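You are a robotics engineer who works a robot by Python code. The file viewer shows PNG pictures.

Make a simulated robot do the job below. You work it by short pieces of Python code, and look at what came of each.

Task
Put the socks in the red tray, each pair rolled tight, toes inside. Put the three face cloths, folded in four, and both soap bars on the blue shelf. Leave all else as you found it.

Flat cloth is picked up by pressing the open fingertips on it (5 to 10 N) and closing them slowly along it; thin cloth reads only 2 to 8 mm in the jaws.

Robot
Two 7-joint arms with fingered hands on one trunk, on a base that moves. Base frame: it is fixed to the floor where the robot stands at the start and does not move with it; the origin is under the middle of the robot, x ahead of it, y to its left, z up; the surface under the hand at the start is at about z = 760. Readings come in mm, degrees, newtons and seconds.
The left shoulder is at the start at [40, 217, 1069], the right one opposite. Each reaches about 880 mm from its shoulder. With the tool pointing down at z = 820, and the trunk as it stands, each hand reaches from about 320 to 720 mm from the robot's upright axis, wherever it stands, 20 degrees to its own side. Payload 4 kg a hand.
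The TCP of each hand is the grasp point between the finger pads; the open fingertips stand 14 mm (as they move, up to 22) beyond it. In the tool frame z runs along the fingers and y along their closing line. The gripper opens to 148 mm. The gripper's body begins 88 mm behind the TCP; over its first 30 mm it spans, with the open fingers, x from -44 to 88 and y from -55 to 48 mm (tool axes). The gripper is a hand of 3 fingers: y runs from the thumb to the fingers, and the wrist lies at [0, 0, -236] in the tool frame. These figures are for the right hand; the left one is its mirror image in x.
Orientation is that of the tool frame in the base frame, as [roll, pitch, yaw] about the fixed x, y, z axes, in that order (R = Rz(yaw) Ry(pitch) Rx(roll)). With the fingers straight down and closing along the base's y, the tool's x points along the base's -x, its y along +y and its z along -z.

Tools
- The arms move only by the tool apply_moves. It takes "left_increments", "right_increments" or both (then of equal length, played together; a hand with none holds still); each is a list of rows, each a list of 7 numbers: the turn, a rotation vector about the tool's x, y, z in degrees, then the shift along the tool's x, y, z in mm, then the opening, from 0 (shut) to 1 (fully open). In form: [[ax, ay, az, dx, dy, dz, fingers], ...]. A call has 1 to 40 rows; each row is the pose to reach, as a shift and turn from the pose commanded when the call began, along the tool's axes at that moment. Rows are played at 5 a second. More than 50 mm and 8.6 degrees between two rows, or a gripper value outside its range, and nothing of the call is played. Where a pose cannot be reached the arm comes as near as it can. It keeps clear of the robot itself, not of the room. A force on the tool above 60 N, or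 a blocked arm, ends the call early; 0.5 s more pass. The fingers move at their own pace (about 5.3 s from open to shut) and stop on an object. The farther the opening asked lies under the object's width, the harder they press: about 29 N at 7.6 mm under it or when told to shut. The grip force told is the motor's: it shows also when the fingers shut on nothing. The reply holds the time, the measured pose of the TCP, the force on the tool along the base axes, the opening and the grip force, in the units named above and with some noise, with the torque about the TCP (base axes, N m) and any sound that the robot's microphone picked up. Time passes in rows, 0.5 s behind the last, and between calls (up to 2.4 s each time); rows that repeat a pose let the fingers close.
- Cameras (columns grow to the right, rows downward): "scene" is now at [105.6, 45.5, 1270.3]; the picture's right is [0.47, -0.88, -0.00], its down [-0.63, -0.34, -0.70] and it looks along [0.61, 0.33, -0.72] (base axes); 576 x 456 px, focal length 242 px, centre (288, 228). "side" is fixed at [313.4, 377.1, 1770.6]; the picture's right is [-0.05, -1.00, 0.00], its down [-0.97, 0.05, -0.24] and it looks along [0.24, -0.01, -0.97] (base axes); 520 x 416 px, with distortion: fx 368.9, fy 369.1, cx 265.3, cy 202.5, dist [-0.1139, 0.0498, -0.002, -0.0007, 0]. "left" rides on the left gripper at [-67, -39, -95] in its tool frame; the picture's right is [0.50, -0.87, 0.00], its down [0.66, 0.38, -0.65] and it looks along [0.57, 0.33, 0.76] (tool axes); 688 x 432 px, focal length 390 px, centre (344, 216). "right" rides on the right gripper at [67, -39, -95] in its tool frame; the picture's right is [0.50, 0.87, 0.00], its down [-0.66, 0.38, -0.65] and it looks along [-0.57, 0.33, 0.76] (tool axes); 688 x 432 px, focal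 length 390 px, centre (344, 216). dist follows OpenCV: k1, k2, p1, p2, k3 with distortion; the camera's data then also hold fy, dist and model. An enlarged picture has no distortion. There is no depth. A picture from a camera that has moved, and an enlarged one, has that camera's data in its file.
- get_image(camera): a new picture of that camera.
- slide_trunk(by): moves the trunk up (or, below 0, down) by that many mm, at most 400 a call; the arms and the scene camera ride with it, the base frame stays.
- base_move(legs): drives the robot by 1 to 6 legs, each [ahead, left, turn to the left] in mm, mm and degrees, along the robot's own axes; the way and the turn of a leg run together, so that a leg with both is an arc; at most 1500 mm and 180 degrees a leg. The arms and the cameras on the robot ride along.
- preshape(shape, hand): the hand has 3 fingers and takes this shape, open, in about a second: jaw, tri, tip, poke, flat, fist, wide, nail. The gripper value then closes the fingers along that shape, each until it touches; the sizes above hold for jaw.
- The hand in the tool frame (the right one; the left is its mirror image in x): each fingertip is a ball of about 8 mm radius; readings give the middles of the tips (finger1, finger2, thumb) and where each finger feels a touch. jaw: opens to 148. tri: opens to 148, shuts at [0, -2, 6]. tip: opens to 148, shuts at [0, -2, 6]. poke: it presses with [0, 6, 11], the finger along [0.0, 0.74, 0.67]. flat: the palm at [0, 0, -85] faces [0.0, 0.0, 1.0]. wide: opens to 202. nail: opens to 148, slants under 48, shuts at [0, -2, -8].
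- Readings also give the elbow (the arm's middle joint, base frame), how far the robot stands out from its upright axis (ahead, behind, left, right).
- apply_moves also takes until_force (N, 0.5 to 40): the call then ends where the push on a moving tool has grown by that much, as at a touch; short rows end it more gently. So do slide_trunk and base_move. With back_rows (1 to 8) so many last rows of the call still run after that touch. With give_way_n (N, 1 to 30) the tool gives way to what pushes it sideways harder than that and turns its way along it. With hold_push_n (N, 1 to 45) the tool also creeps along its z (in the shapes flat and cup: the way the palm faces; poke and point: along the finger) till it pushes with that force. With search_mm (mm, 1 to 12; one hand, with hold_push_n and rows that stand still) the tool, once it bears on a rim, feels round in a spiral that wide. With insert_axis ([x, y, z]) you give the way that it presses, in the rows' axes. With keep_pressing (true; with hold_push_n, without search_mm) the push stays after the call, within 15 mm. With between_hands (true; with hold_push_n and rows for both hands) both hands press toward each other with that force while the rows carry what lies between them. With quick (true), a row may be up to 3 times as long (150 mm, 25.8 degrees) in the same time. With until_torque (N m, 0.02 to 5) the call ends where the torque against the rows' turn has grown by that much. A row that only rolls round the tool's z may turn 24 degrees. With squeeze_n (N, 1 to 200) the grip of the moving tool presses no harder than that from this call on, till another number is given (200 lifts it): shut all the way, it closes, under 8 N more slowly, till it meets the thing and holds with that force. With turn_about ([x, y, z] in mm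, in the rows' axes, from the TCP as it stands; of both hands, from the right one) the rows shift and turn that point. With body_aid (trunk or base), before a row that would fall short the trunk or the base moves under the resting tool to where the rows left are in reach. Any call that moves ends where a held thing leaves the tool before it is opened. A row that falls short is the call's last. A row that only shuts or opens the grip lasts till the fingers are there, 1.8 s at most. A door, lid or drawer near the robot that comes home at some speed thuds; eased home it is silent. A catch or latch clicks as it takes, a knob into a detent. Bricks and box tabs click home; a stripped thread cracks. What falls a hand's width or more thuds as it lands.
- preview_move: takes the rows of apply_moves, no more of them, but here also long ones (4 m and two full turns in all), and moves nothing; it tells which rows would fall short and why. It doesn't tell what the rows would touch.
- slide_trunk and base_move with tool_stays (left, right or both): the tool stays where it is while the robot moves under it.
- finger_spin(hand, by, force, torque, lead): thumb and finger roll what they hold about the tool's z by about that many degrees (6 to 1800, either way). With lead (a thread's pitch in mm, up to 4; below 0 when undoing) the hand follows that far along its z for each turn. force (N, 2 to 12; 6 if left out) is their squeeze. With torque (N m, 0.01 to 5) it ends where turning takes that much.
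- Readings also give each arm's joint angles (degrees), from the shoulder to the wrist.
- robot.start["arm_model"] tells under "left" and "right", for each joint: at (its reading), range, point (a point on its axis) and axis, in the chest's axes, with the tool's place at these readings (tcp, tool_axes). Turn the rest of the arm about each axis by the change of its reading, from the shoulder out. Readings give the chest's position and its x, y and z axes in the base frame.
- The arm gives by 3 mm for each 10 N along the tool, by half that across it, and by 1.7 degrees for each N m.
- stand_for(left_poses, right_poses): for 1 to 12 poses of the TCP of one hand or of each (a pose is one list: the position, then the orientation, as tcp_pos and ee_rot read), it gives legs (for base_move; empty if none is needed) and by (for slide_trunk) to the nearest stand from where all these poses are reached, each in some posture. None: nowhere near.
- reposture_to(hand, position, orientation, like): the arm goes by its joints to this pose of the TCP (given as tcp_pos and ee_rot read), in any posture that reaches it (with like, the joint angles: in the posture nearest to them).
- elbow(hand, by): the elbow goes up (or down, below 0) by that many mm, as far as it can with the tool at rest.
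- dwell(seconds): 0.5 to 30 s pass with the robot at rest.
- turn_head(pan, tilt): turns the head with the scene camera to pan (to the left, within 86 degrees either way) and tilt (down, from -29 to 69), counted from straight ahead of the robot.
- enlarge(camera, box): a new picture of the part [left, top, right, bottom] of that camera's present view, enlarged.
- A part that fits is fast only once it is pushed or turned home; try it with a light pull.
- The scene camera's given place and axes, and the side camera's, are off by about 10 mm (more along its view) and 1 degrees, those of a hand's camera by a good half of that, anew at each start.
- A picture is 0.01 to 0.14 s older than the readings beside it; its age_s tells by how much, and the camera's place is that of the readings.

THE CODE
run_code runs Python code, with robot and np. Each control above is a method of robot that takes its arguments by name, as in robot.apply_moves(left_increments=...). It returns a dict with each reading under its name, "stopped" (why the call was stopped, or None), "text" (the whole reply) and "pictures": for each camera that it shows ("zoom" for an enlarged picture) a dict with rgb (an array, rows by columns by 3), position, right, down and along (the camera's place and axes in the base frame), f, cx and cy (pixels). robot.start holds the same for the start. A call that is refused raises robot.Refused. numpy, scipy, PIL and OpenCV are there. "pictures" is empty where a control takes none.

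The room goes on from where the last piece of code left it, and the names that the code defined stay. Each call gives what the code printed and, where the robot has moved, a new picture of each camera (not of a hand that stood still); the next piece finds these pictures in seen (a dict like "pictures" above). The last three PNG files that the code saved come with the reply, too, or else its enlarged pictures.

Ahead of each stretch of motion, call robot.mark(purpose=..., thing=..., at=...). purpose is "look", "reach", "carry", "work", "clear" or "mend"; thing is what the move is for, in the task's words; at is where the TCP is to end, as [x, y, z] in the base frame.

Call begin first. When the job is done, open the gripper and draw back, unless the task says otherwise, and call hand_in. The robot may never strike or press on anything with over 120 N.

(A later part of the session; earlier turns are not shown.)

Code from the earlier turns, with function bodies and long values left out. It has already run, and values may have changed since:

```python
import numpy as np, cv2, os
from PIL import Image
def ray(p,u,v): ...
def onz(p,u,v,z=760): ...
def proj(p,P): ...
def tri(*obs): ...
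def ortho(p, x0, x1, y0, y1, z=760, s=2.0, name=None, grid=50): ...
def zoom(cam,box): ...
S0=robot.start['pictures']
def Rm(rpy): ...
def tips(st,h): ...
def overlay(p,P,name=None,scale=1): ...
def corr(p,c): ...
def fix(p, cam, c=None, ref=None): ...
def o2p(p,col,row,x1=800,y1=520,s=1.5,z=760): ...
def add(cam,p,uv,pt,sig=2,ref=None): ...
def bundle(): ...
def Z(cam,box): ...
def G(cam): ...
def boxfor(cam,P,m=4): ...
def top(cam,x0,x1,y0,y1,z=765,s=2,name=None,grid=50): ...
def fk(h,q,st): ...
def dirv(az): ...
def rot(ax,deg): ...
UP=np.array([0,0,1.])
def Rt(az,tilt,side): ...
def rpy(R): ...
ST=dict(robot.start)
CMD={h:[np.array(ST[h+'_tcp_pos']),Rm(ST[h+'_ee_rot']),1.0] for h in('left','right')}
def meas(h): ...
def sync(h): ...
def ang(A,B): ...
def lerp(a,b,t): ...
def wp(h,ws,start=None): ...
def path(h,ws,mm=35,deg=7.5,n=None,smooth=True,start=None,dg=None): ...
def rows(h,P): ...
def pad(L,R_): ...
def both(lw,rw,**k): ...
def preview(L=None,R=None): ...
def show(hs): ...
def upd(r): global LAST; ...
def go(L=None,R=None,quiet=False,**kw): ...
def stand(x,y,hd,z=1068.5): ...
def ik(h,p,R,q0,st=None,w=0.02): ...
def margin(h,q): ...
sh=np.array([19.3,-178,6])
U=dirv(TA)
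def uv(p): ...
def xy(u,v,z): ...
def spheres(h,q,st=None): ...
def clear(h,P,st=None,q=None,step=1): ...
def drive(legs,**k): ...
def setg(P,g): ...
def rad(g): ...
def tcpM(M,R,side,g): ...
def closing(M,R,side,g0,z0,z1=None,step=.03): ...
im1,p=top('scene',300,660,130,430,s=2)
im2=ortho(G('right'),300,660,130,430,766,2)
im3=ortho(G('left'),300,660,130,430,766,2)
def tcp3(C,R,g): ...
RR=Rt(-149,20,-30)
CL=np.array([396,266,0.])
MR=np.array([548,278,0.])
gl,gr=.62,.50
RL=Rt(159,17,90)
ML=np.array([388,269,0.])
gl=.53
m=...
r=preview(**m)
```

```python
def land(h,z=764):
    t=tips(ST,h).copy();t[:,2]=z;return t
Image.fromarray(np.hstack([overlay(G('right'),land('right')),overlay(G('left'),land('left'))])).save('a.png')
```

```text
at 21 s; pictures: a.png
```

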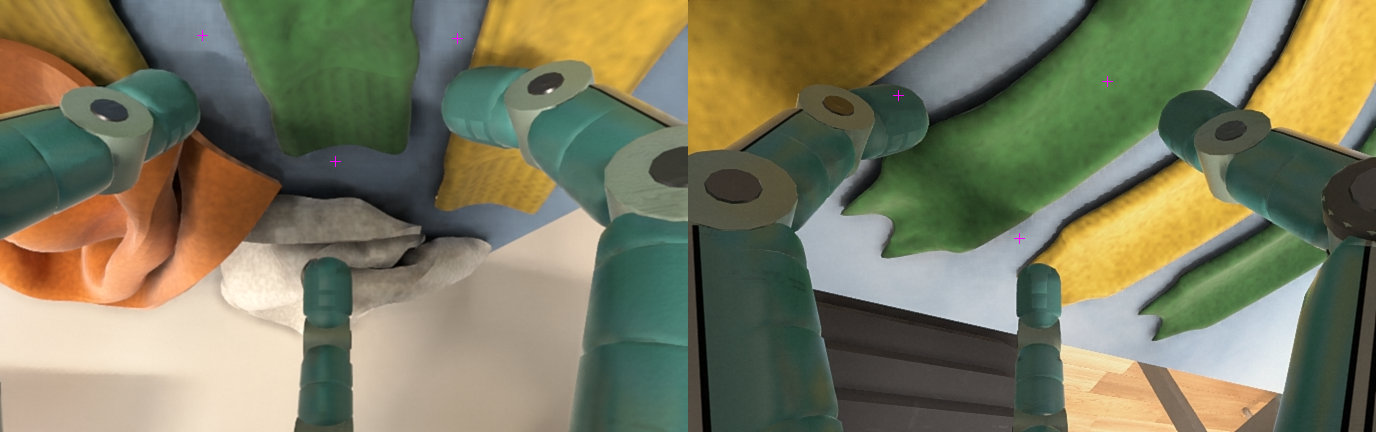

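```python
go(**both([(tcpM(ML+UP*775,RL,90,gl),)],[(tcpM(MR+UP*775,RR,-30,gr),)],mm=10),quiet=True)
go(**both([(tcpM(ML+UP*765.5,RL,90,gl),)],[(tcpM(MR+UP*765.5,RR,-30,gr),)],mm=3))
robot.mark(purpose='work',thing='green sock',at=tcpM(MR+UP*768,RR,-30,0).round().tolist())
go(L=closing(ML,RL,90,gl,765.5,step=.035),R=closing(MR,RR,-30,gr,765.5,step=.035),squeeze_n=12)
```

```text
['left_touch: [[-40.9, 27.5, 15.2], [39.4, 28.3, 13.9], -]', 'right_touch: [[41.3, 19.2, 14.8], -, [4.6, -48.6, 13.9]]', "left joints allow a turn about the tool's z of: [270.0, -150.0]", "right joints allow a turn about the tool's z of: [40.0, -330.0]"]
t 23.4
left pos [407.1, 261.3, 781.9] rot [-163.0, 0.0, -111.2] F [-0.8, 1.1, 9.6] w 78.6 gF 0.1 q [85.1, 26.9, -97.0, 126.8, -145.1, 96.8, 45.9] err [-0.3 -0.2  3.8] 0.2
   tips [[402.3, 307.6, 770.1], [373.7, 230.7, 770.1], [450.8, 244.0, 789.8]] {'left_touch': [[-40.9, 27.5, 15.2], [39.4, 28.3, 13.9], None]}
right pos [563.9, 287.9, 783.0] rot [169.6, 17.4, 179.5] F [-0.5, -0.4, 8.2] w 73.9 gF 0.0 q [84.4, 8.1, -93.4, 83.1, -136.4, 86.4, 148.4] err [-0.5  0.1  4.2] 0.2
   tips [[527.5, 312.5, 770.0], [601.4, 311.5, 793.0], [567.3, 245.0, 769.5]] {'right_touch': [[41.3, 19.2, 14.8], None, [4.6, -48.6, 13.9]]}
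['left_touch: [-, [5.4, 6.3, 16.7], -]', 'right_touch: [-, -, [5.0, -10.6, 12.6]]', "left joints allow a turn about the tool's z of: [270.0, -140.0]", "right joints allow a turn about the tool's z of: [40.0, -340.0]"]
t 27.5
left pos [392.1, 266.9, 777.0] rot [-162.6, -0.2, -111.2] F [-0.4, 0.0, 9.4] w 0.0 gF 12.2 q [84.3, 28.2, -97.8, 130.4, -147.4, 97.4, 48.0] err [ 0.5 -0.7  4.1] 0.5
   tips [[394.3, 275.3, 771.2], [389.3, 260.0, 770.2], [404.2, 261.7, 772.7]] {'left_touch': [None, [5.4, 6.3, 16.7], None]}
right pos [550.4, 279.7, 774.7] rot [169.7, 17.5, 179.4] F [0.8, -0.5, 3.8] w 17.1 gF 12.4 q [83.7, 9.7, -94.0, 87.6, -138.5, 86.9, 151.5] err [-0.6 -0.1  1.6] 0.3
   tips [[543.9, 285.1, 771.0], [557.9, 283.7, 775.4], [551.5, 269.4, 770.0]] {'right_touch': [None, None, [5.0, -10.6, 12.6]]}
at 27 s; pictures: scene, right, left, side
```

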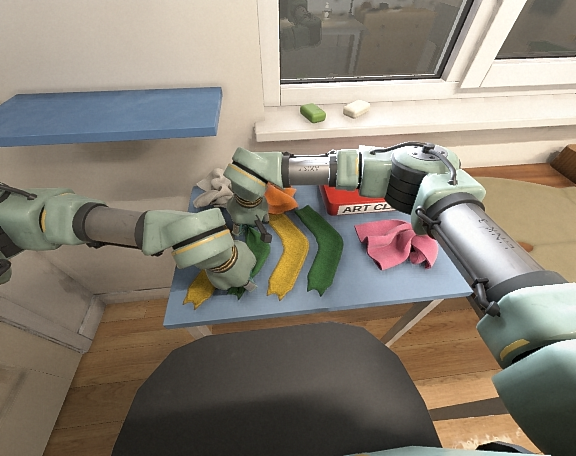

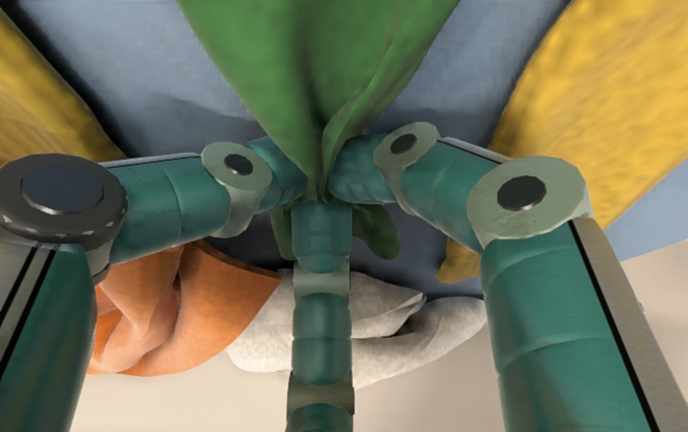

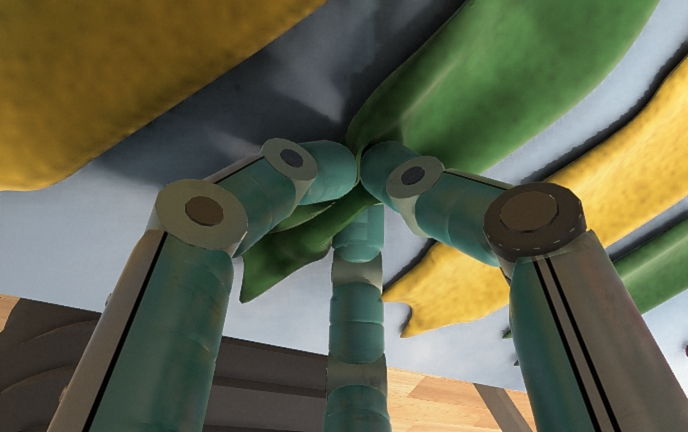

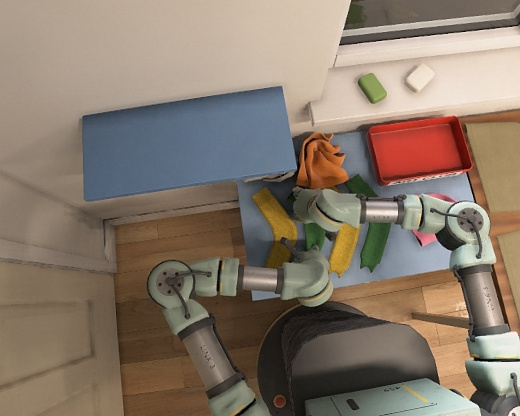

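```python
robot.mark(purpose='carry',thing='green sock',at=(CMD['right'][0]+sh).round().tolist())
L0=CMD['left'][0].copy();R0=CMD['right'][0].copy()
go(**both([(L0+[0,-3,55],)],[(R0+[-2,-4,55],)],mm=14))
c=Z('scene',[190,170,330,310])
```

```text
["left joints allow a turn about the tool's z of: [270.0, -150.0]", "right joints allow a turn about the tool's z of: [40.0, -330.0]"]
t 28.8
left pos [391.5, 264.3, 828.1] rot [-162.9, -0.2, -111.2] F [-0.1, -0.1, 0.2] w 0.0 gF 11.8 q [90.0, 27.8, -93.1, 131.7, -140.2, 100.9, 46.6] err [-0.1 -0.3  0.2] 0.3
   tips [[393.8, 271.2, 822.1], [388.6, 257.4, 821.3], [402.5, 259.8, 824.8]] {}
right pos [548.8, 275.8, 828.5] rot [169.6, 17.4, 179.4] F [0.3, -0.6, -0.5] w 13.6 gF 5.7 q [89.1, 10.8, -91.8, 90.2, -135.1, 91.3, 149.8] err [-0.2  0.   0.4] 0.2
   tips [[541.3, 281.9, 823.8], [557.3, 279.9, 828.5], [551.0, 265.9, 822.9]] {}
at 30 s; pictures: scene, right, left, side, 071_zoom.png
```

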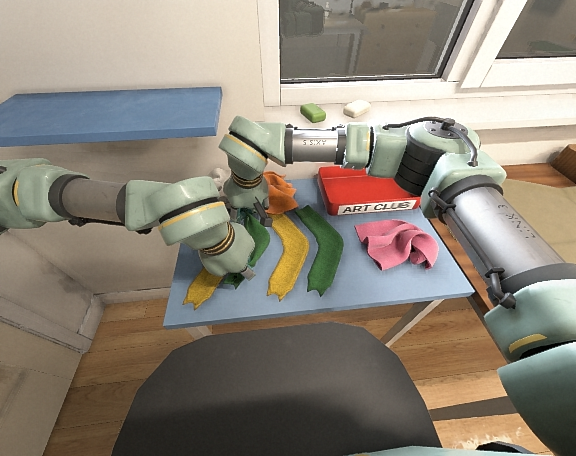

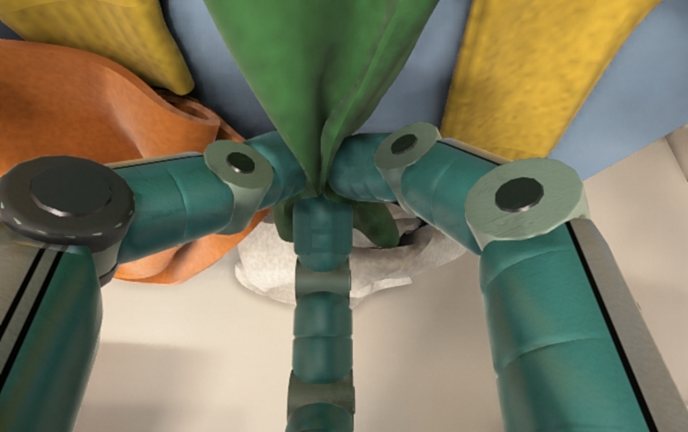

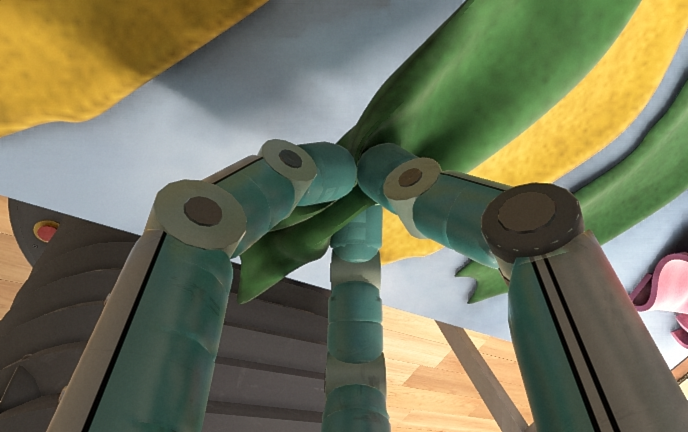

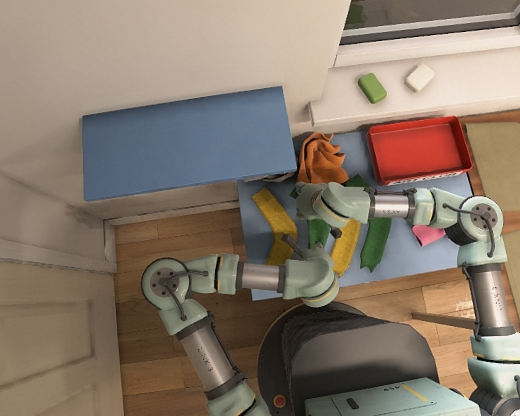

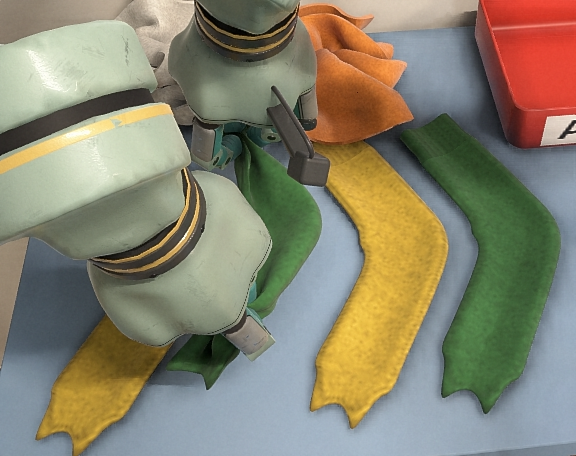

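```python
dl=np.array([14,-179,0.]);dr=np.array([20,-181,0.])
m=both([(L0+[-6,-50,65],),(L0+dl+[-6,20,60],),(L0+dl+[0,0,30],)],[(R0+[-10,-50,65],),(R0+dr+[-10,20,60],),(R0+dr+[0,0,30],)],mm=22)
r=preview(**m)
if 'every row' in r['text']: go(**m)
c=Z('scene',[260,180,400,320])
```

```text
every row is in reach
left fingertips at the last pose, as now bent (base frame): [[407.0, 96.0, 796.0], [402.0, 82.0, 796.0], [416.0, 84.0, 799.0]]
right fingertips at the last pose, as now bent (base frame): [[563.0, 105.0, 797.0], [579.0, 104.0, 803.0], [573.0, 89.0, 797.0]]
["left joints allow a turn about the tool's z of: [250.0, -140.0]", "right joints allow a turn about the tool's z of: [60.0, -330.0]"]
t 36.7
left pos [406.0, 87.8, 803.1] rot [-163.0, -0.1, -111.2] F [0.0, 0.0, 0.5] w 0.0 gF 11.9 q [87.3, -1.3, -94.5, 109.0, -143.1, 102.2, 52.7] err [ 0.4 -0.8  0.2] 0.2
   tips [[408.7, 96.5, 796.8], [403.1, 81.0, 796.3], [417.0, 83.3, 799.7]] {}
right pos [570.5, 98.5, 802.5] rot [169.6, 17.4, 179.4] F [-0.1, -0.5, 1.0] w 13.3 gF 5.2 q [86.4, 36.3, -92.5, 103.1, -132.8, 84.7, 140.5] err [-0.5 -0.3 -0.6] 0.2
   tips [[563.0, 104.6, 797.8], [578.5, 103.9, 802.5], [572.7, 88.6, 796.9]] {}
at 37 s; pictures: scene, right, left, side, 076_zoom.png
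```

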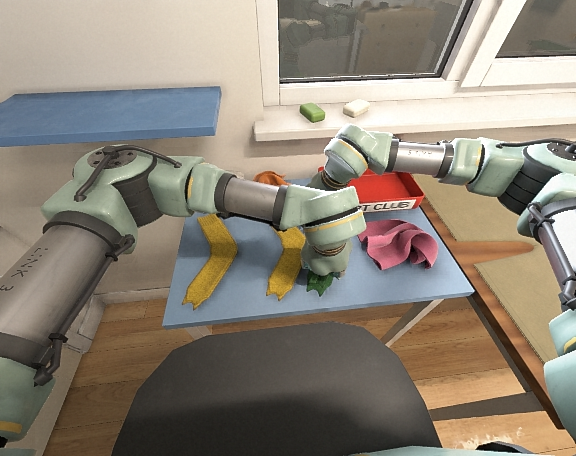

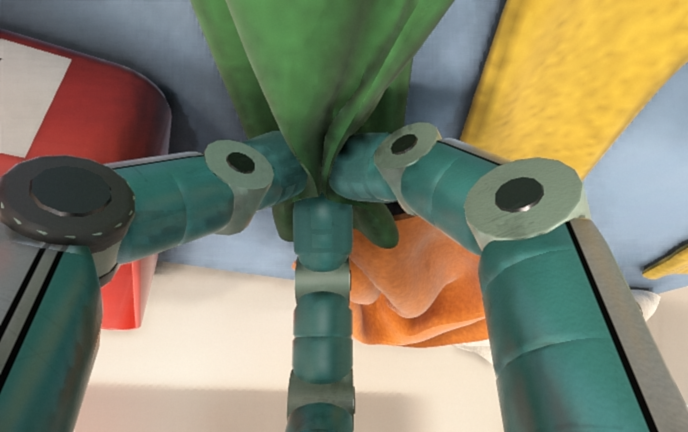

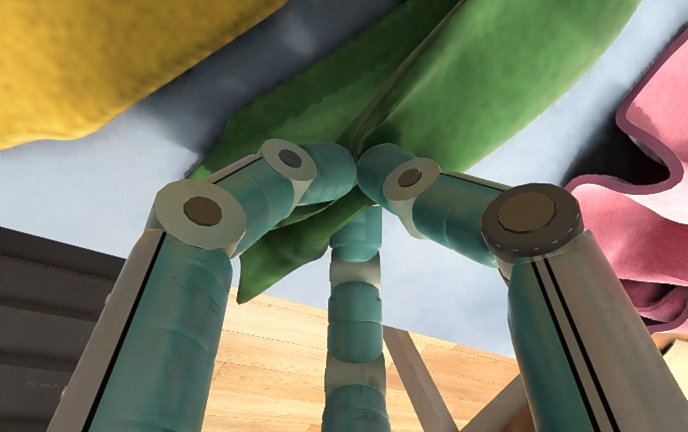

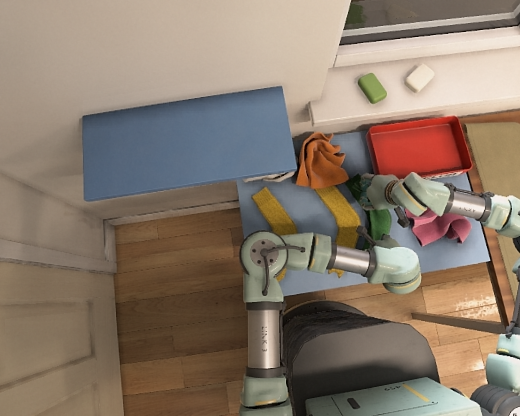

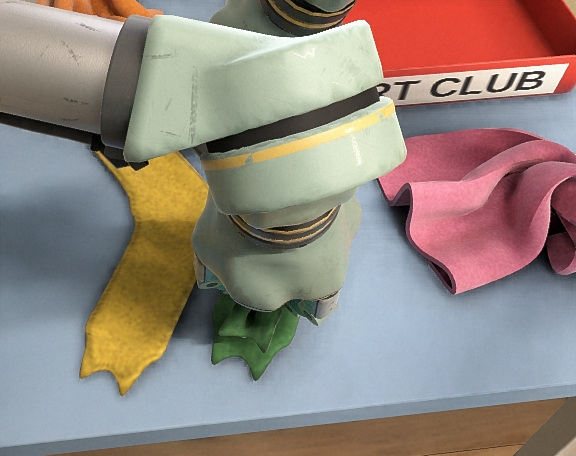

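```python
ML2=ML+dl;MR2=MR+dr
go(**both([(tcpM(ML2+UP*782,RL,90,.05),)],[(tcpM(MR2+UP*782,RR,-30,.05),)],mm=6),quiet=True)
robot.mark(purpose='clear',thing='green sock',at=[380,330,900])
def opening(M,R,side,g1,z0,z1,n=10,g0=0.05):
    return [[tcpM(M+UP*(z0+(z1-z0)*i/n),R,side,g0+(g1-g0)*(i-.7)/n),R,g0+(g1-g0)*i/n] for i in range(1,n+1)]
go(L=opening(ML2,RL,90,.45,782,787),R=opening(MR2,RR,-30,.45,782,787))
```

```text
["left joints allow a turn about the tool's z of: [250.0, -140.0]", "right joints allow a turn about the tool's z of: [60.0, -330.0]"]
t 41.2
left pos [418.3, 83.7, 798.6] rot [-163.0, -0.1, -111.2] F [0.0, 0.0, 0.1] w 66.4 gF 0.1 q [86.9, -1.7, -94.7, 105.9, -142.6, 100.8, 50.9] err [ 0.4 -0.2  0.1] 0.2
   tips [[415.9, 122.8, 786.9], [389.6, 56.8, 787.6], [456.3, 68.8, 804.9]] {}
right pos [582.7, 105.8, 798.9] rot [169.6, 17.3, 179.4] F [-0.3, -0.2, -0.4] w 65.5 gF 0.0 q [85.9, 34.5, -92.1, 99.6, -132.4, 84.2, 138.9] err [ 0.7  0.4 -0.4] 0.1
   tips [[550.2, 126.6, 786.3], [617.0, 126.5, 807.9], [585.9, 66.4, 786.0]] {}
at 41 s; pictures: scene, right, left, side
```

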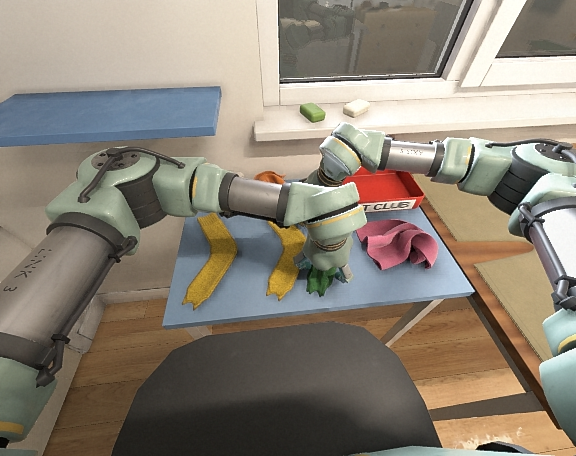

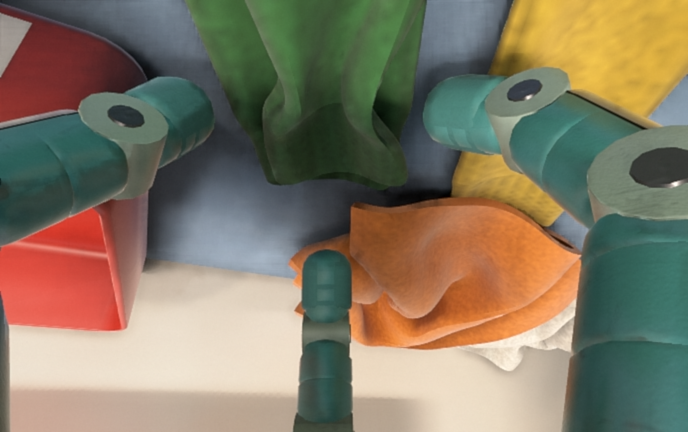

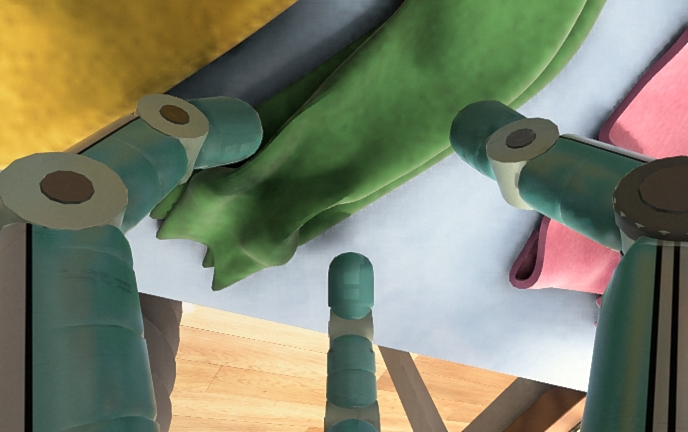

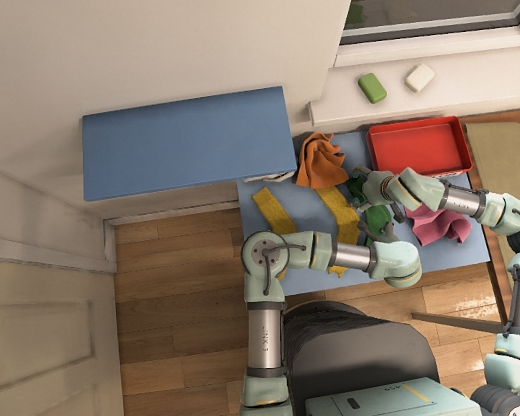

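```python
a=Z('right',[170,0,470,200]);b=Z('left',[130,60,490,300]);c=Z('scene',[290,255,360,310])
```

```text
at 41 s; pictures: 082_zoom.png, 084_zoom.png, 086_zoom.png
```

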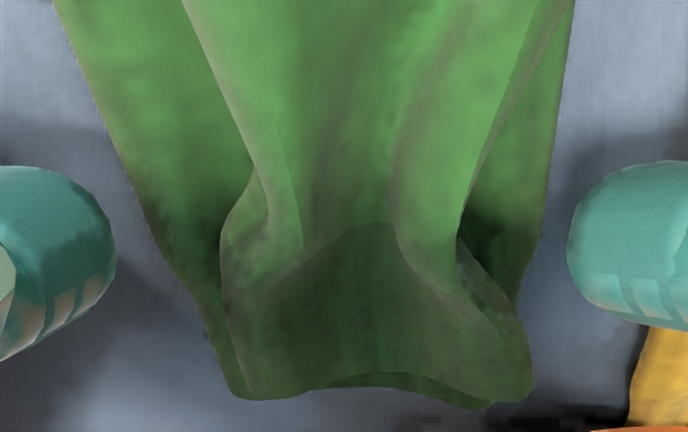

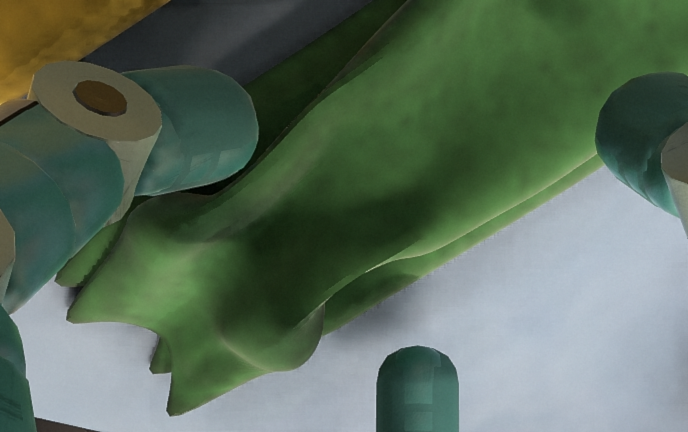

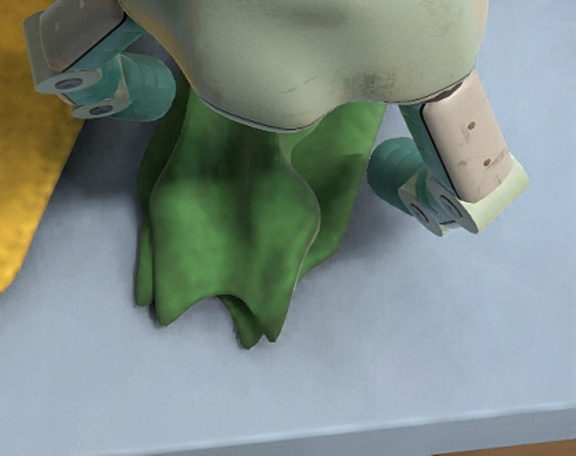

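```python
robot.mark(purpose='work',thing='green socks',at=tcpM(MR2+UP*778,RR,-30,.4).round().tolist())
ML3=ML2+[-2,1,0];MR3=MR2+[1,2,0]
def smooth_rows(h,M,R,side):
    P=path(h,[(tcpM(M+UP*806,R,side,.4),R,.45)],n=2)
    P+=path(h,[(tcpM(M+UP*804,R,side,.1),R,.09)],n=9,start=P[-1])
    P+=path(h,[(tcpM(M+UP*777,R,side,.09),R,.09)],n=3,start=P[-1])
    P+=opening(M,R,side,.40,777,777,n=9,g0=.09)
    P+=path(h,[(tcpM(M+UP*815,R,side,.42),R,.42)],n=3,start=P[-1])
    return P
go(L=smooth_rows('left',ML3,RL,90),R=smooth_rows('right',MR3,RR,-30))
```

```text
["left joints allow a turn about the tool's z of: [240.0, -140.0]", "right joints allow a turn about the tool's z of: [60.0, -320.0]"]
t 47.3
left pos [415.9, 85.0, 826.2] rot [-162.9, -0.1, -111.2] F [-0.1, 0.0, 0.6] w 60.3 gF 0.0 q [89.8, -1.5, -92.8, 107.0, -140.0, 102.3, 50.6] err [ 0.1  0.1 -0.3] 0.2
   tips [[411.9, 122.3, 815.4], [387.2, 60.2, 814.2], [451.5, 70.6, 831.3]] {}
right pos [583.1, 107.4, 827.3] rot [169.6, 17.4, 179.4] F [0.3, -1.2, 0.1] w 62.3 gF 0.0 q [88.8, 34.4, -91.5, 99.8, -130.4, 86.5, 137.8] err [ 0.1  0.  -0. ] 0.2
   tips [[551.5, 128.3, 814.7], [615.3, 127.5, 835.3], [586.4, 70.5, 814.3]] {}
at 47 s; pictures: scene, right, left, side
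```

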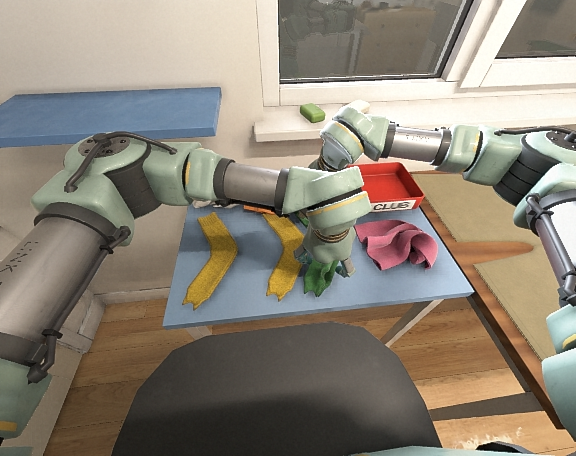

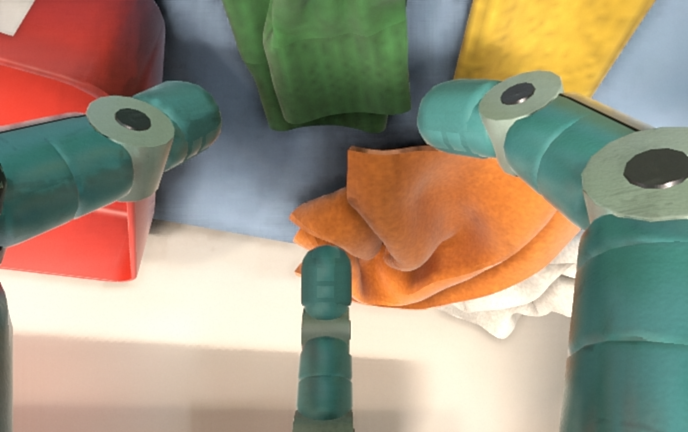

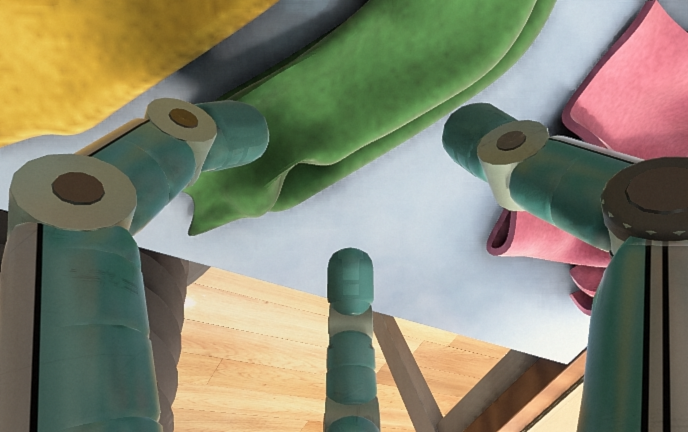

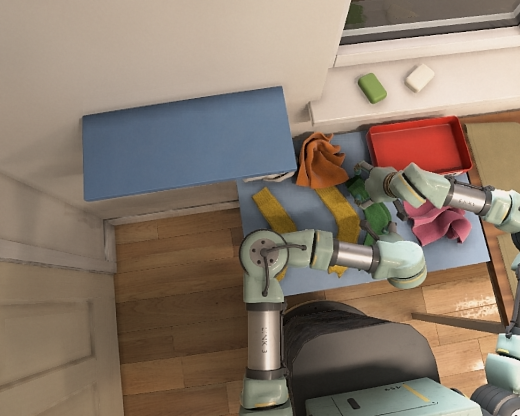

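```python
im1,p=top('scene',320,480,20,190,768,s=4,grid=20)
im3=ortho(G('left'),320,480,20,190,768,4,grid=20)
Image.fromarray(np.hstack([im1,im3])).save('a.png')
Rp=Rt(-100,25,-30)
PR=path('right',[([570,60,880],None,.7),([400,-70,880],Rp,1.)])
preview(R=PR);clear('right',PR)
for t in(25,-50):
    R_=Rt(159,t,90);p_=np.array([375,105,780.]) if t>0 else np.array([430,82,795.])
    q,e_=ik('left',p_,R_,ST['left_joint angles']);print(t,q.round(),e_,fk('left',q,ST)[2][[3,5]].round())
```

```text
every row is in reach
right fingertips at the last pose, as now bent (base frame): [[364.0, -79.0, 866.0], [406.0, -33.0, 890.0], [431.0, -91.0, 866.0]]
right clear {} jmargin 17 ikerr 0.0 q [  93.   77.  -88.  127. -100.   84.   70.]
25 [  85.    1. -101.  122. -158.  104.   64.] 0.007612480874166096 [[ 375.  401. 1030.]
 [ 282.  141.  994.]]
-50 [  80.  -22.  -90.   32. -140.  155.  -32.] 47.00111701430966 [[ 350.  257. 1013.]
 [ 555.   70.  980.]]
at 47 s; pictures: scene, side, a.png
```

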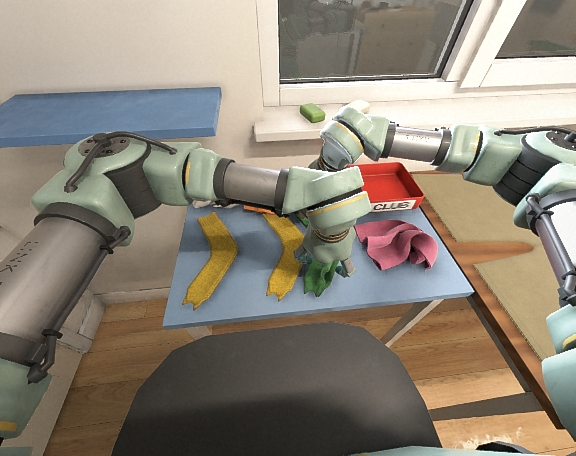

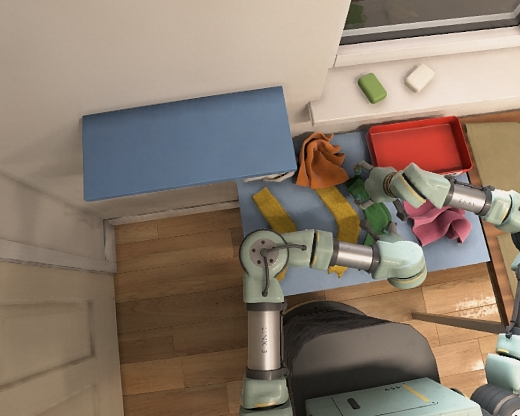

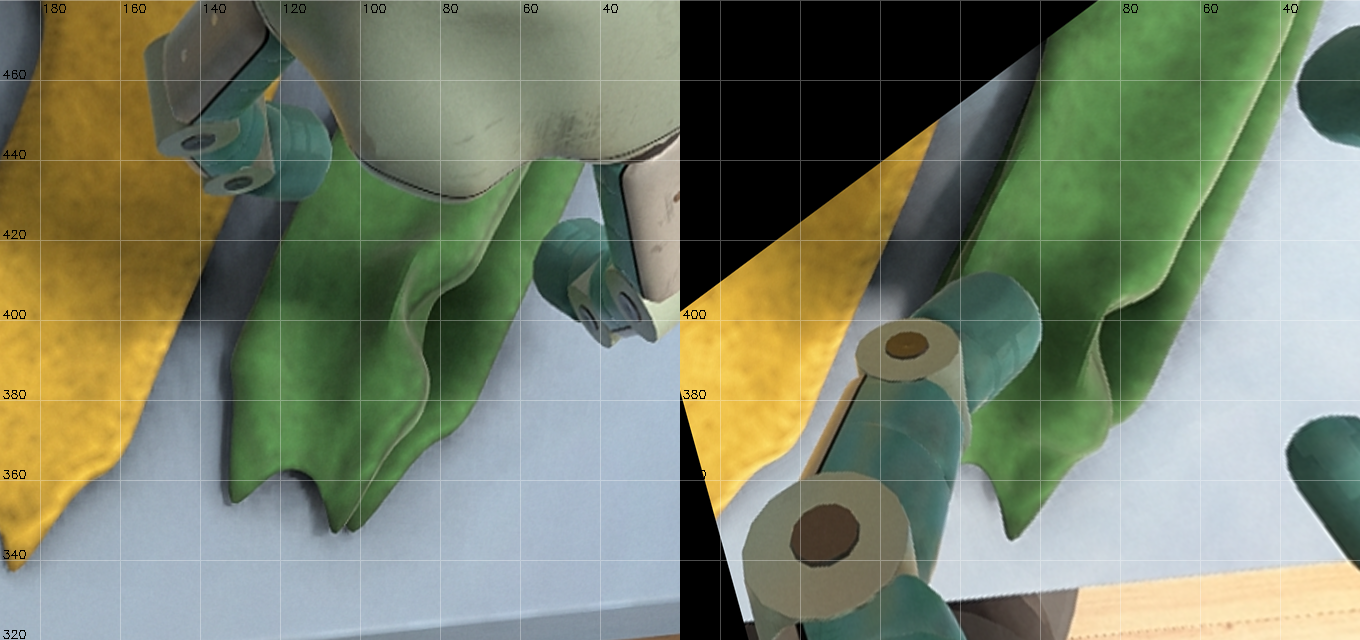

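```python
for side in (90,-90,-30,210):
    q=np.array(ST['right_joint angles']);print('side',side)
    q[6]={90:30,-90:-150,-30:150,210:-90}[side]
    for t,p_ in((45,[370,108,785]),(25,[375,105,780]),(0,[390,100,800]),(-30,[410,90,800]),(-50,[430,82,795]),(-65,[430,82,795])):
        q,e_=ik('right',np.array(p_,float),Rt(159,t,side),q);print('  ',t,q.round(),round(e_,1),fk('right',q,ST)[2][[3,5]].round().tolist())
scf=fix(S0['scene'],'scene');sdf=fix(S0['side'],'side')
t1=Z('scene',[305,150,435,225]);t2=Z('side',[355,105,485,200])
```

```text
side 90
   45 [ 101.   -6. -130.  140. -163.  126.  133.] 0.1 [[407.0, 54.0, 1119.0], [214.0, 168.0, 952.0]]
   25 [  99.   14. -118.  137. -149.  107.  119.] 0.0 [[421.0, -71.0, 1113.0], [282.0, 141.0, 994.0]]
   0 [  95.   31. -103.  124. -121.   94.   91.] 0.0 [[400.0, -174.0, 1091.0], [390.0, 100.0, 1036.0]]
   -30 [ 86.  35. -96.  97. -95. 101.  54.] 0.0 [[390.0, -197.0, 1043.0], [520.0, 48.0, 1004.0]]
   -50 [ 82.  30. -98.  72. -86. 118.  27.] 0.0 [[399.0, -166.0, 1016.0], [599.0, 17.0, 946.0]]
   -65 [  79.   24. -104.   55.  -85.  135.    6.] 0.0 [[406.0, -130.0, 994.0], [629.0, 5.0, 895.0]]
side -90
   45 [ 101.   -6. -130.  140. -163.  126.  -47.] 0.1 [[407.0, 54.0, 1119.0], [215.0, 168.0, 952.0]]
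   25 [  99.   14. -118.  137. -149.  107.  -61.] 0.0 [[421.0, -71.0, 1112.0], [282.0, 141.0, 994.0]]
   0 [  95.   31. -103.  124. -121.   94.  -89.] 0.0 [[400.0, -174.0, 1091.0], [390.0, 100.0, 1036.0]]
   -30 [  86.   35.  -96.   97.  -95.  101. -126.] 0.0 [[390.0, -196.0, 1043.0], [520.0, 48.0, 1004.0]]
   -50 [  82.   30.  -98.   72.  -86.  118. -153.] 0.0 [[399.0, -166.0, 1016.0], [599.0, 17.0, 946.0]]
   -65 [  76.   25.  -97.   57.  -90.  136. -171.] 3.3 [[401.0, -138.0, 983.0], [626.0, 4.0, 897.0]]
side -30
   45 [  79.   25.  -84.  128. -163.  143.  171.] 117.6 [[408.0, -133.0, 1005.0], [351.0, 138.0, 1037.0]]
   25 [  70.   28.  -74.  126. -163.  143.  171.] 70.7 [[389.0, -157.0, 959.0], [371.0, 113.0, 1026.0]]
   0 [  63.   28.  -63.  122. -163.  149.  171.] 6.5 [[377.0, -161.0, 932.0], [398.0, 97.0, 1037.0]]
   -30 [  59.   29.  -53.   97. -145.  149.  153.] 0.0 [[366.0, -167.0, 914.0], [520.0, 48.0, 1004.0]]
   -50 [  62.   27.  -59.   72. -134.  153.  134.] 0.0 [[377.0, -152.0, 925.0], [599.0, 17.0, 947.0]]
   -65 [  66.   24.  -72.   55. -126.  161.  117.] 0.0 [[388.0, -130.0, 936.0], [629.0, 5.0, 895.0]]
side 210
   45 [ 101.   -6. -130.  140. -163.  126.   13.] 0.1 [[407.0, 54.0, 1119.0], [215.0, 168.0, 952.0]]
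   25 [  99.   14. -118.  137. -149.  107.   -1.] 0.0 [[421.0, -71.0, 1113.0], [282.0, 141.0, 994.0]]
   0 [  95.   31. -103.  124. -121.   94.  -29.] 0.0 [[400.0, -174.0, 1091.0], [390.0, 100.0, 1036.0]]
   -30 [ 86.  35. -96.  97. -95. 101. -66.] 0.0 [[390.0, -196.0, 1043.0], [520.0, 48.0, 1004.0]]
   -50 [ 82.  30. -98.  72. -86. 118. -93.] 0.0 [[399.0, -166.0, 1016.0], [599.0, 17.0, 946.0]]
   -65 [  79.   24. -104.   55.  -85.  135. -114.] 0.0 [[406.0, -130.0, 994.0], [629.0, 5.0, 895.0]]
at 47 s; pictures: 096_zoom.png, 098_zoom.png
```

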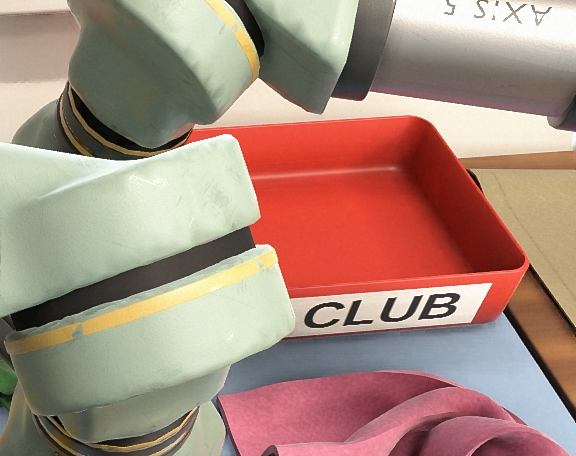

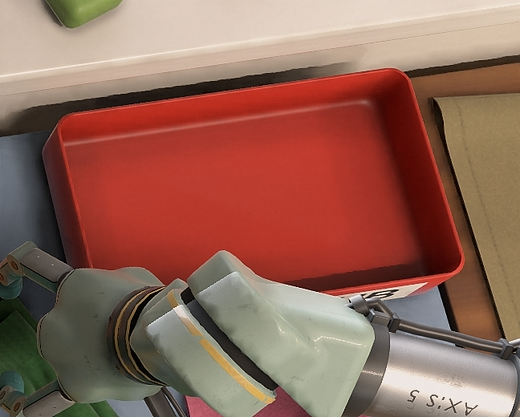

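```python
print(tri((t1,527,266),(t2,463,266)),tri((t1,424,118),(t2,400,71)))
RW=Rt(69,28,210);RA=Rt(159,27,90)
MT=np.array([375,106,0.]);ga=.52
L=path('left',[([410,130,850],None,.6),([405,300,850],RW,.9)],n=16)
R_=path('right',[([560,95,850],None,ga),([470,90,845],None,ga),(tcpM(MT+UP*800,RA,90,ga),RA,ga)],n=14)
R_[:]=path('right',[([560,95,850],None,ga),(tcpM(MT+UP*830,RA,90,ga)+[15,-5,0],RA,ga),(tcpM(MT+UP*798,RA,90,ga),RA,ga)],n=16)
R_=[list(CMD['right'])]*2+R_
r=preview(L=L,R=R_);clear('left',L);clear('right',R_)
robot.mark(purpose='reach',thing='green socks',at=tcpM(MT+UP*769,RA,90,ga).round().tolist())
if 'every row' in r['text']: go(L=L,R=R_)
Image.fromarray(np.hstack([overlay(G('right'),land('right')),overlay(G('left'),land('right'))])).save('a.png')
```

```text
(array([ 626.8, -215.5,  805.1]), [1.1, 1.1]) (array([ 785.8, -198. ,  803.8]), [0.3, 0.3])
every row is in reach
left fingertips at the last pose, as now bent (base frame): [[379.0, 325.0, 836.0], [391.0, 265.0, 863.0], [442.0, 301.0, 836.0]]
right fingertips at the last pose, as now bent (base frame): [[366.0, 73.0, 799.0], [390.0, 136.0, 800.0], [427.0, 86.0, 826.0]]
left clear {'shelf': (16, 'wrist2', 15)} jmargin 24 ikerr 0.0 q [  76.   39.  -72.  108. -107.  100.   39.]
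right clear {} jmargin 6 ikerr 0.0 q [ 105.   16. -118.  138. -144.  105.  118.]
["left joints allow a turn about the tool's z of: [210.0, -170.0]", "right joints allow a turn about the tool's z of: [80.0, -320.0]"]
t 52.2
left pos [405.6, 299.9, 849.9] rot [165.2, -23.9, -77.9] F [-0.1, -0.1, 0.3] w 131.9 gF 0.1 q [76.7, 38.9, -72.8, 108.4, -107.1, 100.0, 40.1] err [ 0.6 -0.1 -0.1] 0.1
   tips [[356.1, 350.7, 827.3], [380.7, 235.8, 879.6], [477.1, 304.9, 827.7]] {}
right pos [392.4, 99.6, 813.8] rot [-153.2, 0.1, -110.8] F [0.7, 0.0, -1.0] w 76.0 gF 0.0 q [105.3, 16.4, -117.2, 138.6, -145.1, 105.7, 117.6] err [ 0.6  0.  -0.1] 0.3
   tips [[361.1, 68.5, 797.7], [389.2, 142.8, 799.0], [433.4, 83.7, 828.9]] {}
at 52 s; pictures: scene, right, left, side, a.png
```

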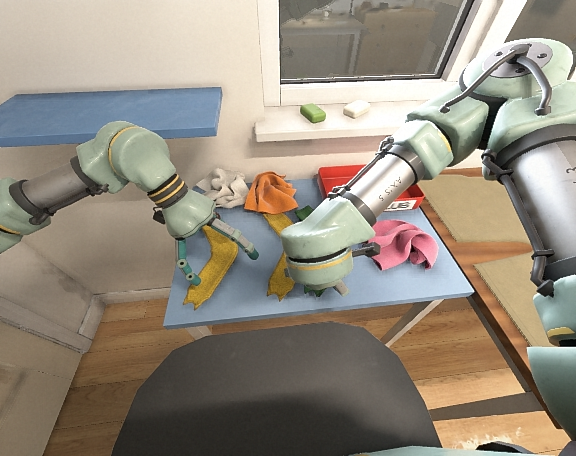

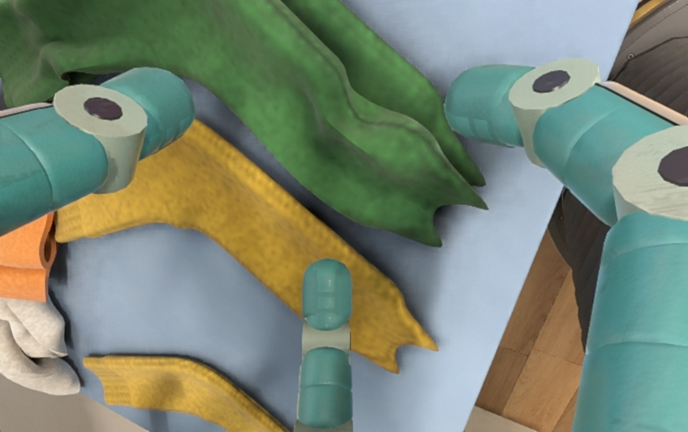

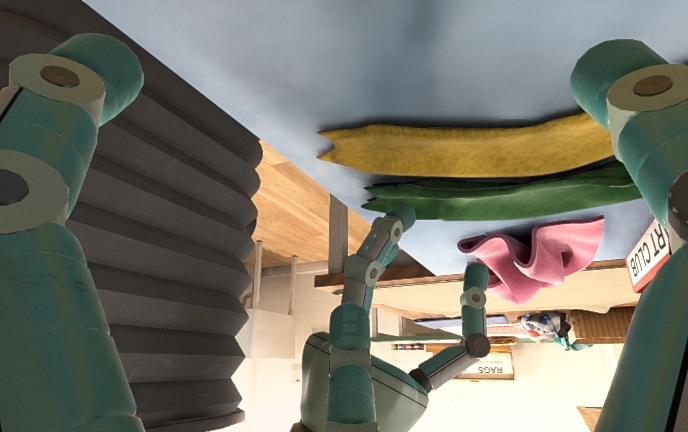

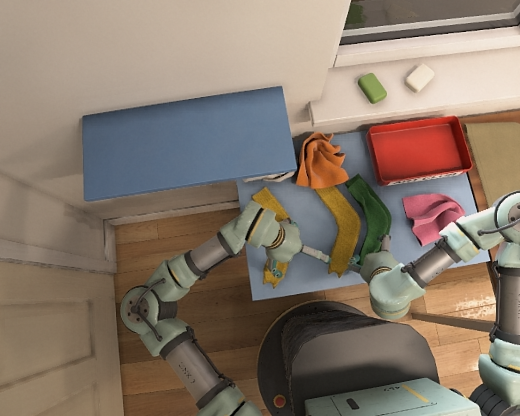

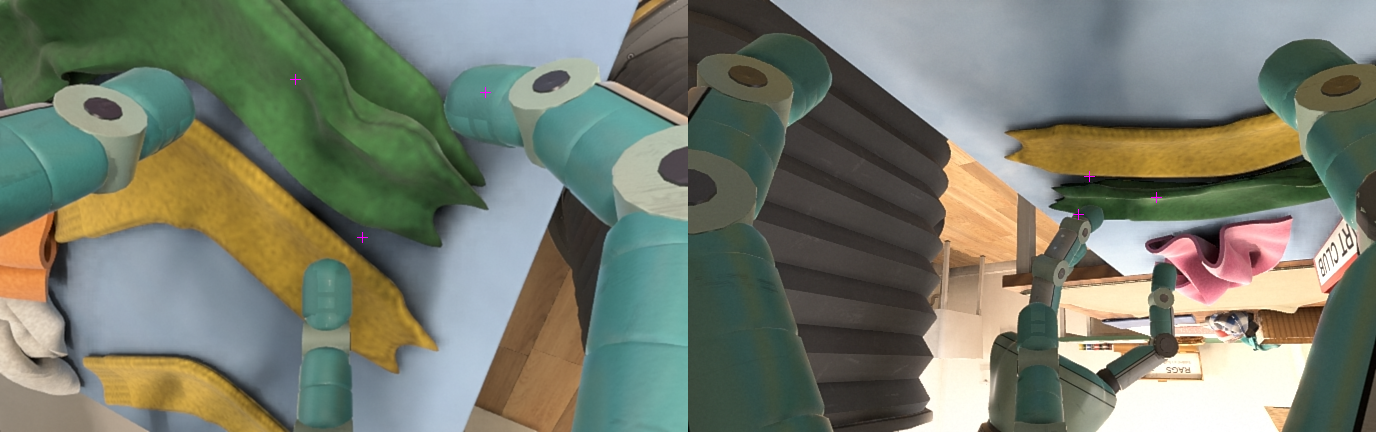

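```python
def view(cam,P,half=80,W=640,H=420,name=None,marks=None):
    p0=G(cam);P=np.array(P,float);d=P-p0['position'];D=np.linalg.norm(d);d/=D
    r_=np.cross(d,UP)
    if np.linalg.norm(r_)<.35: r_=np.cross(d,U)
    r_/=np.linalg.norm(r_);dn=np.cross(d,r_);f_=W/2/half*D
    q={'position':p0['position'],'right':r_,'down':dn,'along':d,'f':f_,'cx':W/2,'cy':H/2}
    C=[P+a*half*r_+b*half*H/W*dn for a in(-1,1) for b in(-1,1)]
    try:p=Z(cam,boxfor(cam,C,2))
    except Exception as ex: p=p0
    X,Y=np.meshgrid((np.arange(W)+.5-W/2)/f_,(np.arange(H)+.5-H/2)/f_)
    PP=p0['position']+100*(d+X.reshape(-1,1)*r_+Y.reshape(-1,1)*dn)
    u_=proj(p,PP).astype(np.float32)-.5
    q['rgb']=cv2.remap(np.ascontiguousarray(p['rgb']),u_[:,0].reshape(H,W),u_[:,1].reshape(H,W),cv2.INTER_CUBIC)
    if name: Image.fromarray(q['rgb']).save(name)
    return q
VW={}
def views(P,cams=('left','right','scene','side'),half=80,marks=None,name='v.png',gam=0.8):
    ims=[]
    for c in cams:
        VW[c]=view(c,P,half);im=VW[c]['rgb'] if marks is None else overlay(VW[c],marks)
        ims.append((255*(im/255.)**gam).astype(np.uint8))
    if len(ims)==3: ims.append(ims[0]*0)
    Image.fromarray(np.hstack(ims) if len(ims)<=2 else np.vstack([np.hstack(ims[:2]),np.hstack(ims[2:])])).save(name)
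MT=np.array([373,106,0.])
go(R=path('right',[(tcpM(MT+UP*776,RA,90,ga),)],mm=11)+[[tcpM(MT+UP*z,RA,90,ga),RA,ga] for z in(772,769,768)],quiet=True)
robot.mark(purpose='work',thing='green socks',at=tcpM(MT+UP*769,RA,90,0).round().tolist())
go(R=closing(MT,RA,90,ga,768,step=.035),squeeze_n=8)
views([385,100,778],('left','right'))
```

```text
["right joints allow a turn about the tool's z of: [60.0, -330.0]"]
t 57.5
right pos [375.9, 105.2, 776.0] rot [-153.2, 0.1, -110.8] F [1.1, -0.5, 0.5] w 18.0 gF 8.0 q [100.6, 12.3, -121.3, 138.8, -151.1, 106.6, 123.5] err [ 0.6  0.1 -0. ] 0.3
   tips [[370.3, 97.3, 771.2], [377.2, 114.2, 771.5], [388.0, 101.0, 779.5]] {}
at 58 s; pictures: scene, right, side, v.png
```

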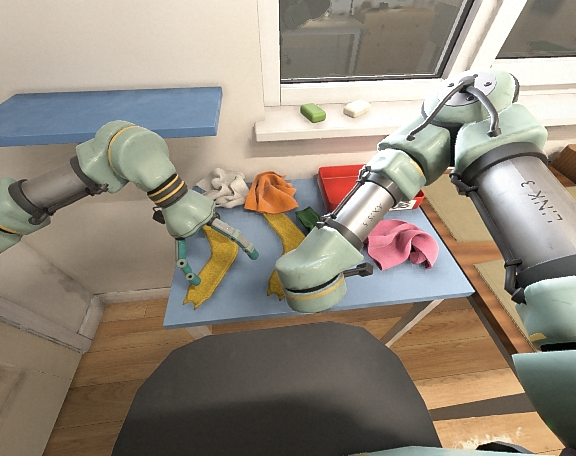

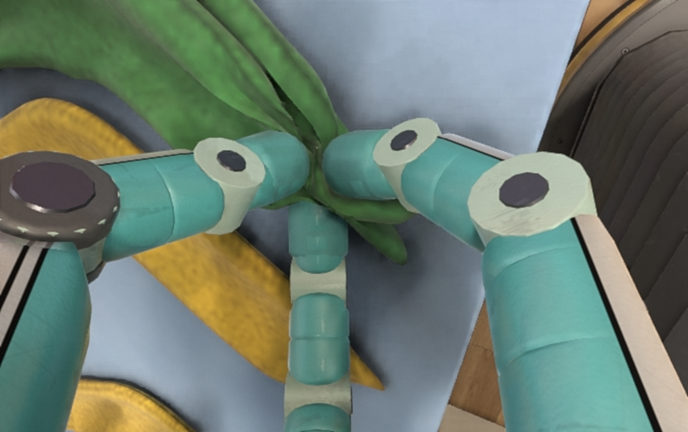

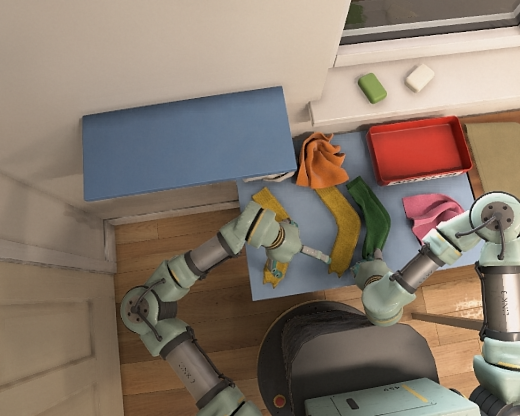

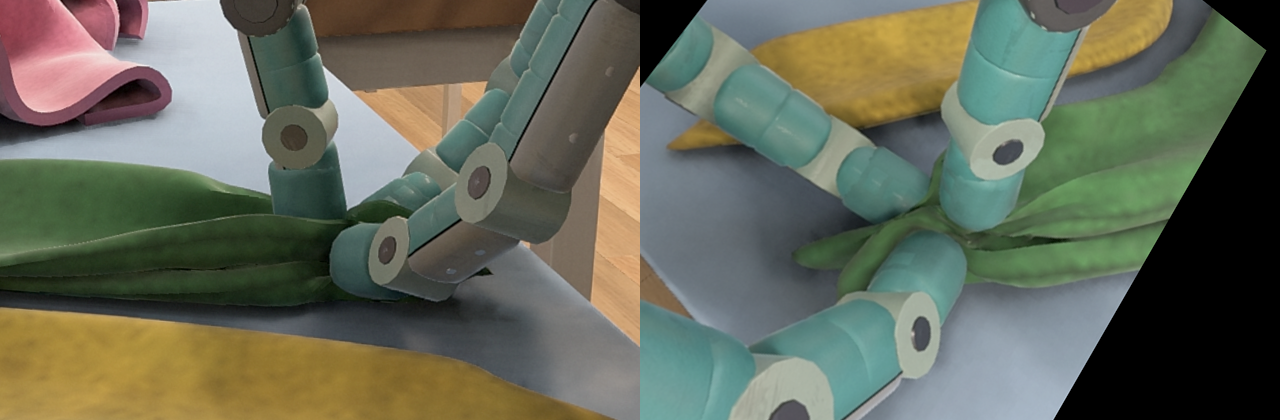

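```python
d1=dirv(-21);P0=CMD['right'][0].copy();P0[2]=0
def arc(P0,az,pts,side=90,g=0): return [(P0+dirv(az)*s+UP*z,Rt(az+180,t,side),g) for s,z,t in pts]
P=path('right',arc(P0,-21,[(4,794,10),(14,808,-10),(30,814,-28),(48,808,-43),(60,795,-52)]),mm=8,deg=5)
r=preview(R=P);clear('right',P)
robot.mark(purpose='work',thing='green socks',at=P[-1][0].round().tolist())
if 'every row' in r['text']: go(R=P)
views([420,90,785])
```

```text
every row is in reach
right fingertips at the last pose, as now bent (base frame): [[424.0, 77.0, 796.0], [431.0, 94.0, 795.0], [437.0, 82.0, 783.0]]
right clear {'table': (38, 'cam', 16), 'sill': (56, 'wrist2', 16)} jmargin 7 ikerr 0.0 q [  84.   29. -105.   69.  -80.  116.   23.]
["right joints allow a turn about the tool's z of: [160.0, -190.0]"]
t 62.2
right pos [431.8, 84.1, 794.3] rot [128.0, 0.1, -110.9] F [-0.5, 0.9, 2.2] w 11.0 gF 8.0 q [85.2, 29.2, -106.4, 70.8, -78.4, 114.6, 24.0] err [ 0.5  0.5 -0.7] 0.1
   tips [[422.5, 78.5, 794.1], [429.0, 95.5, 794.4], [434.7, 83.1, 783.7]] {}
at 62 s; pictures: scene, right, side, v.png
```

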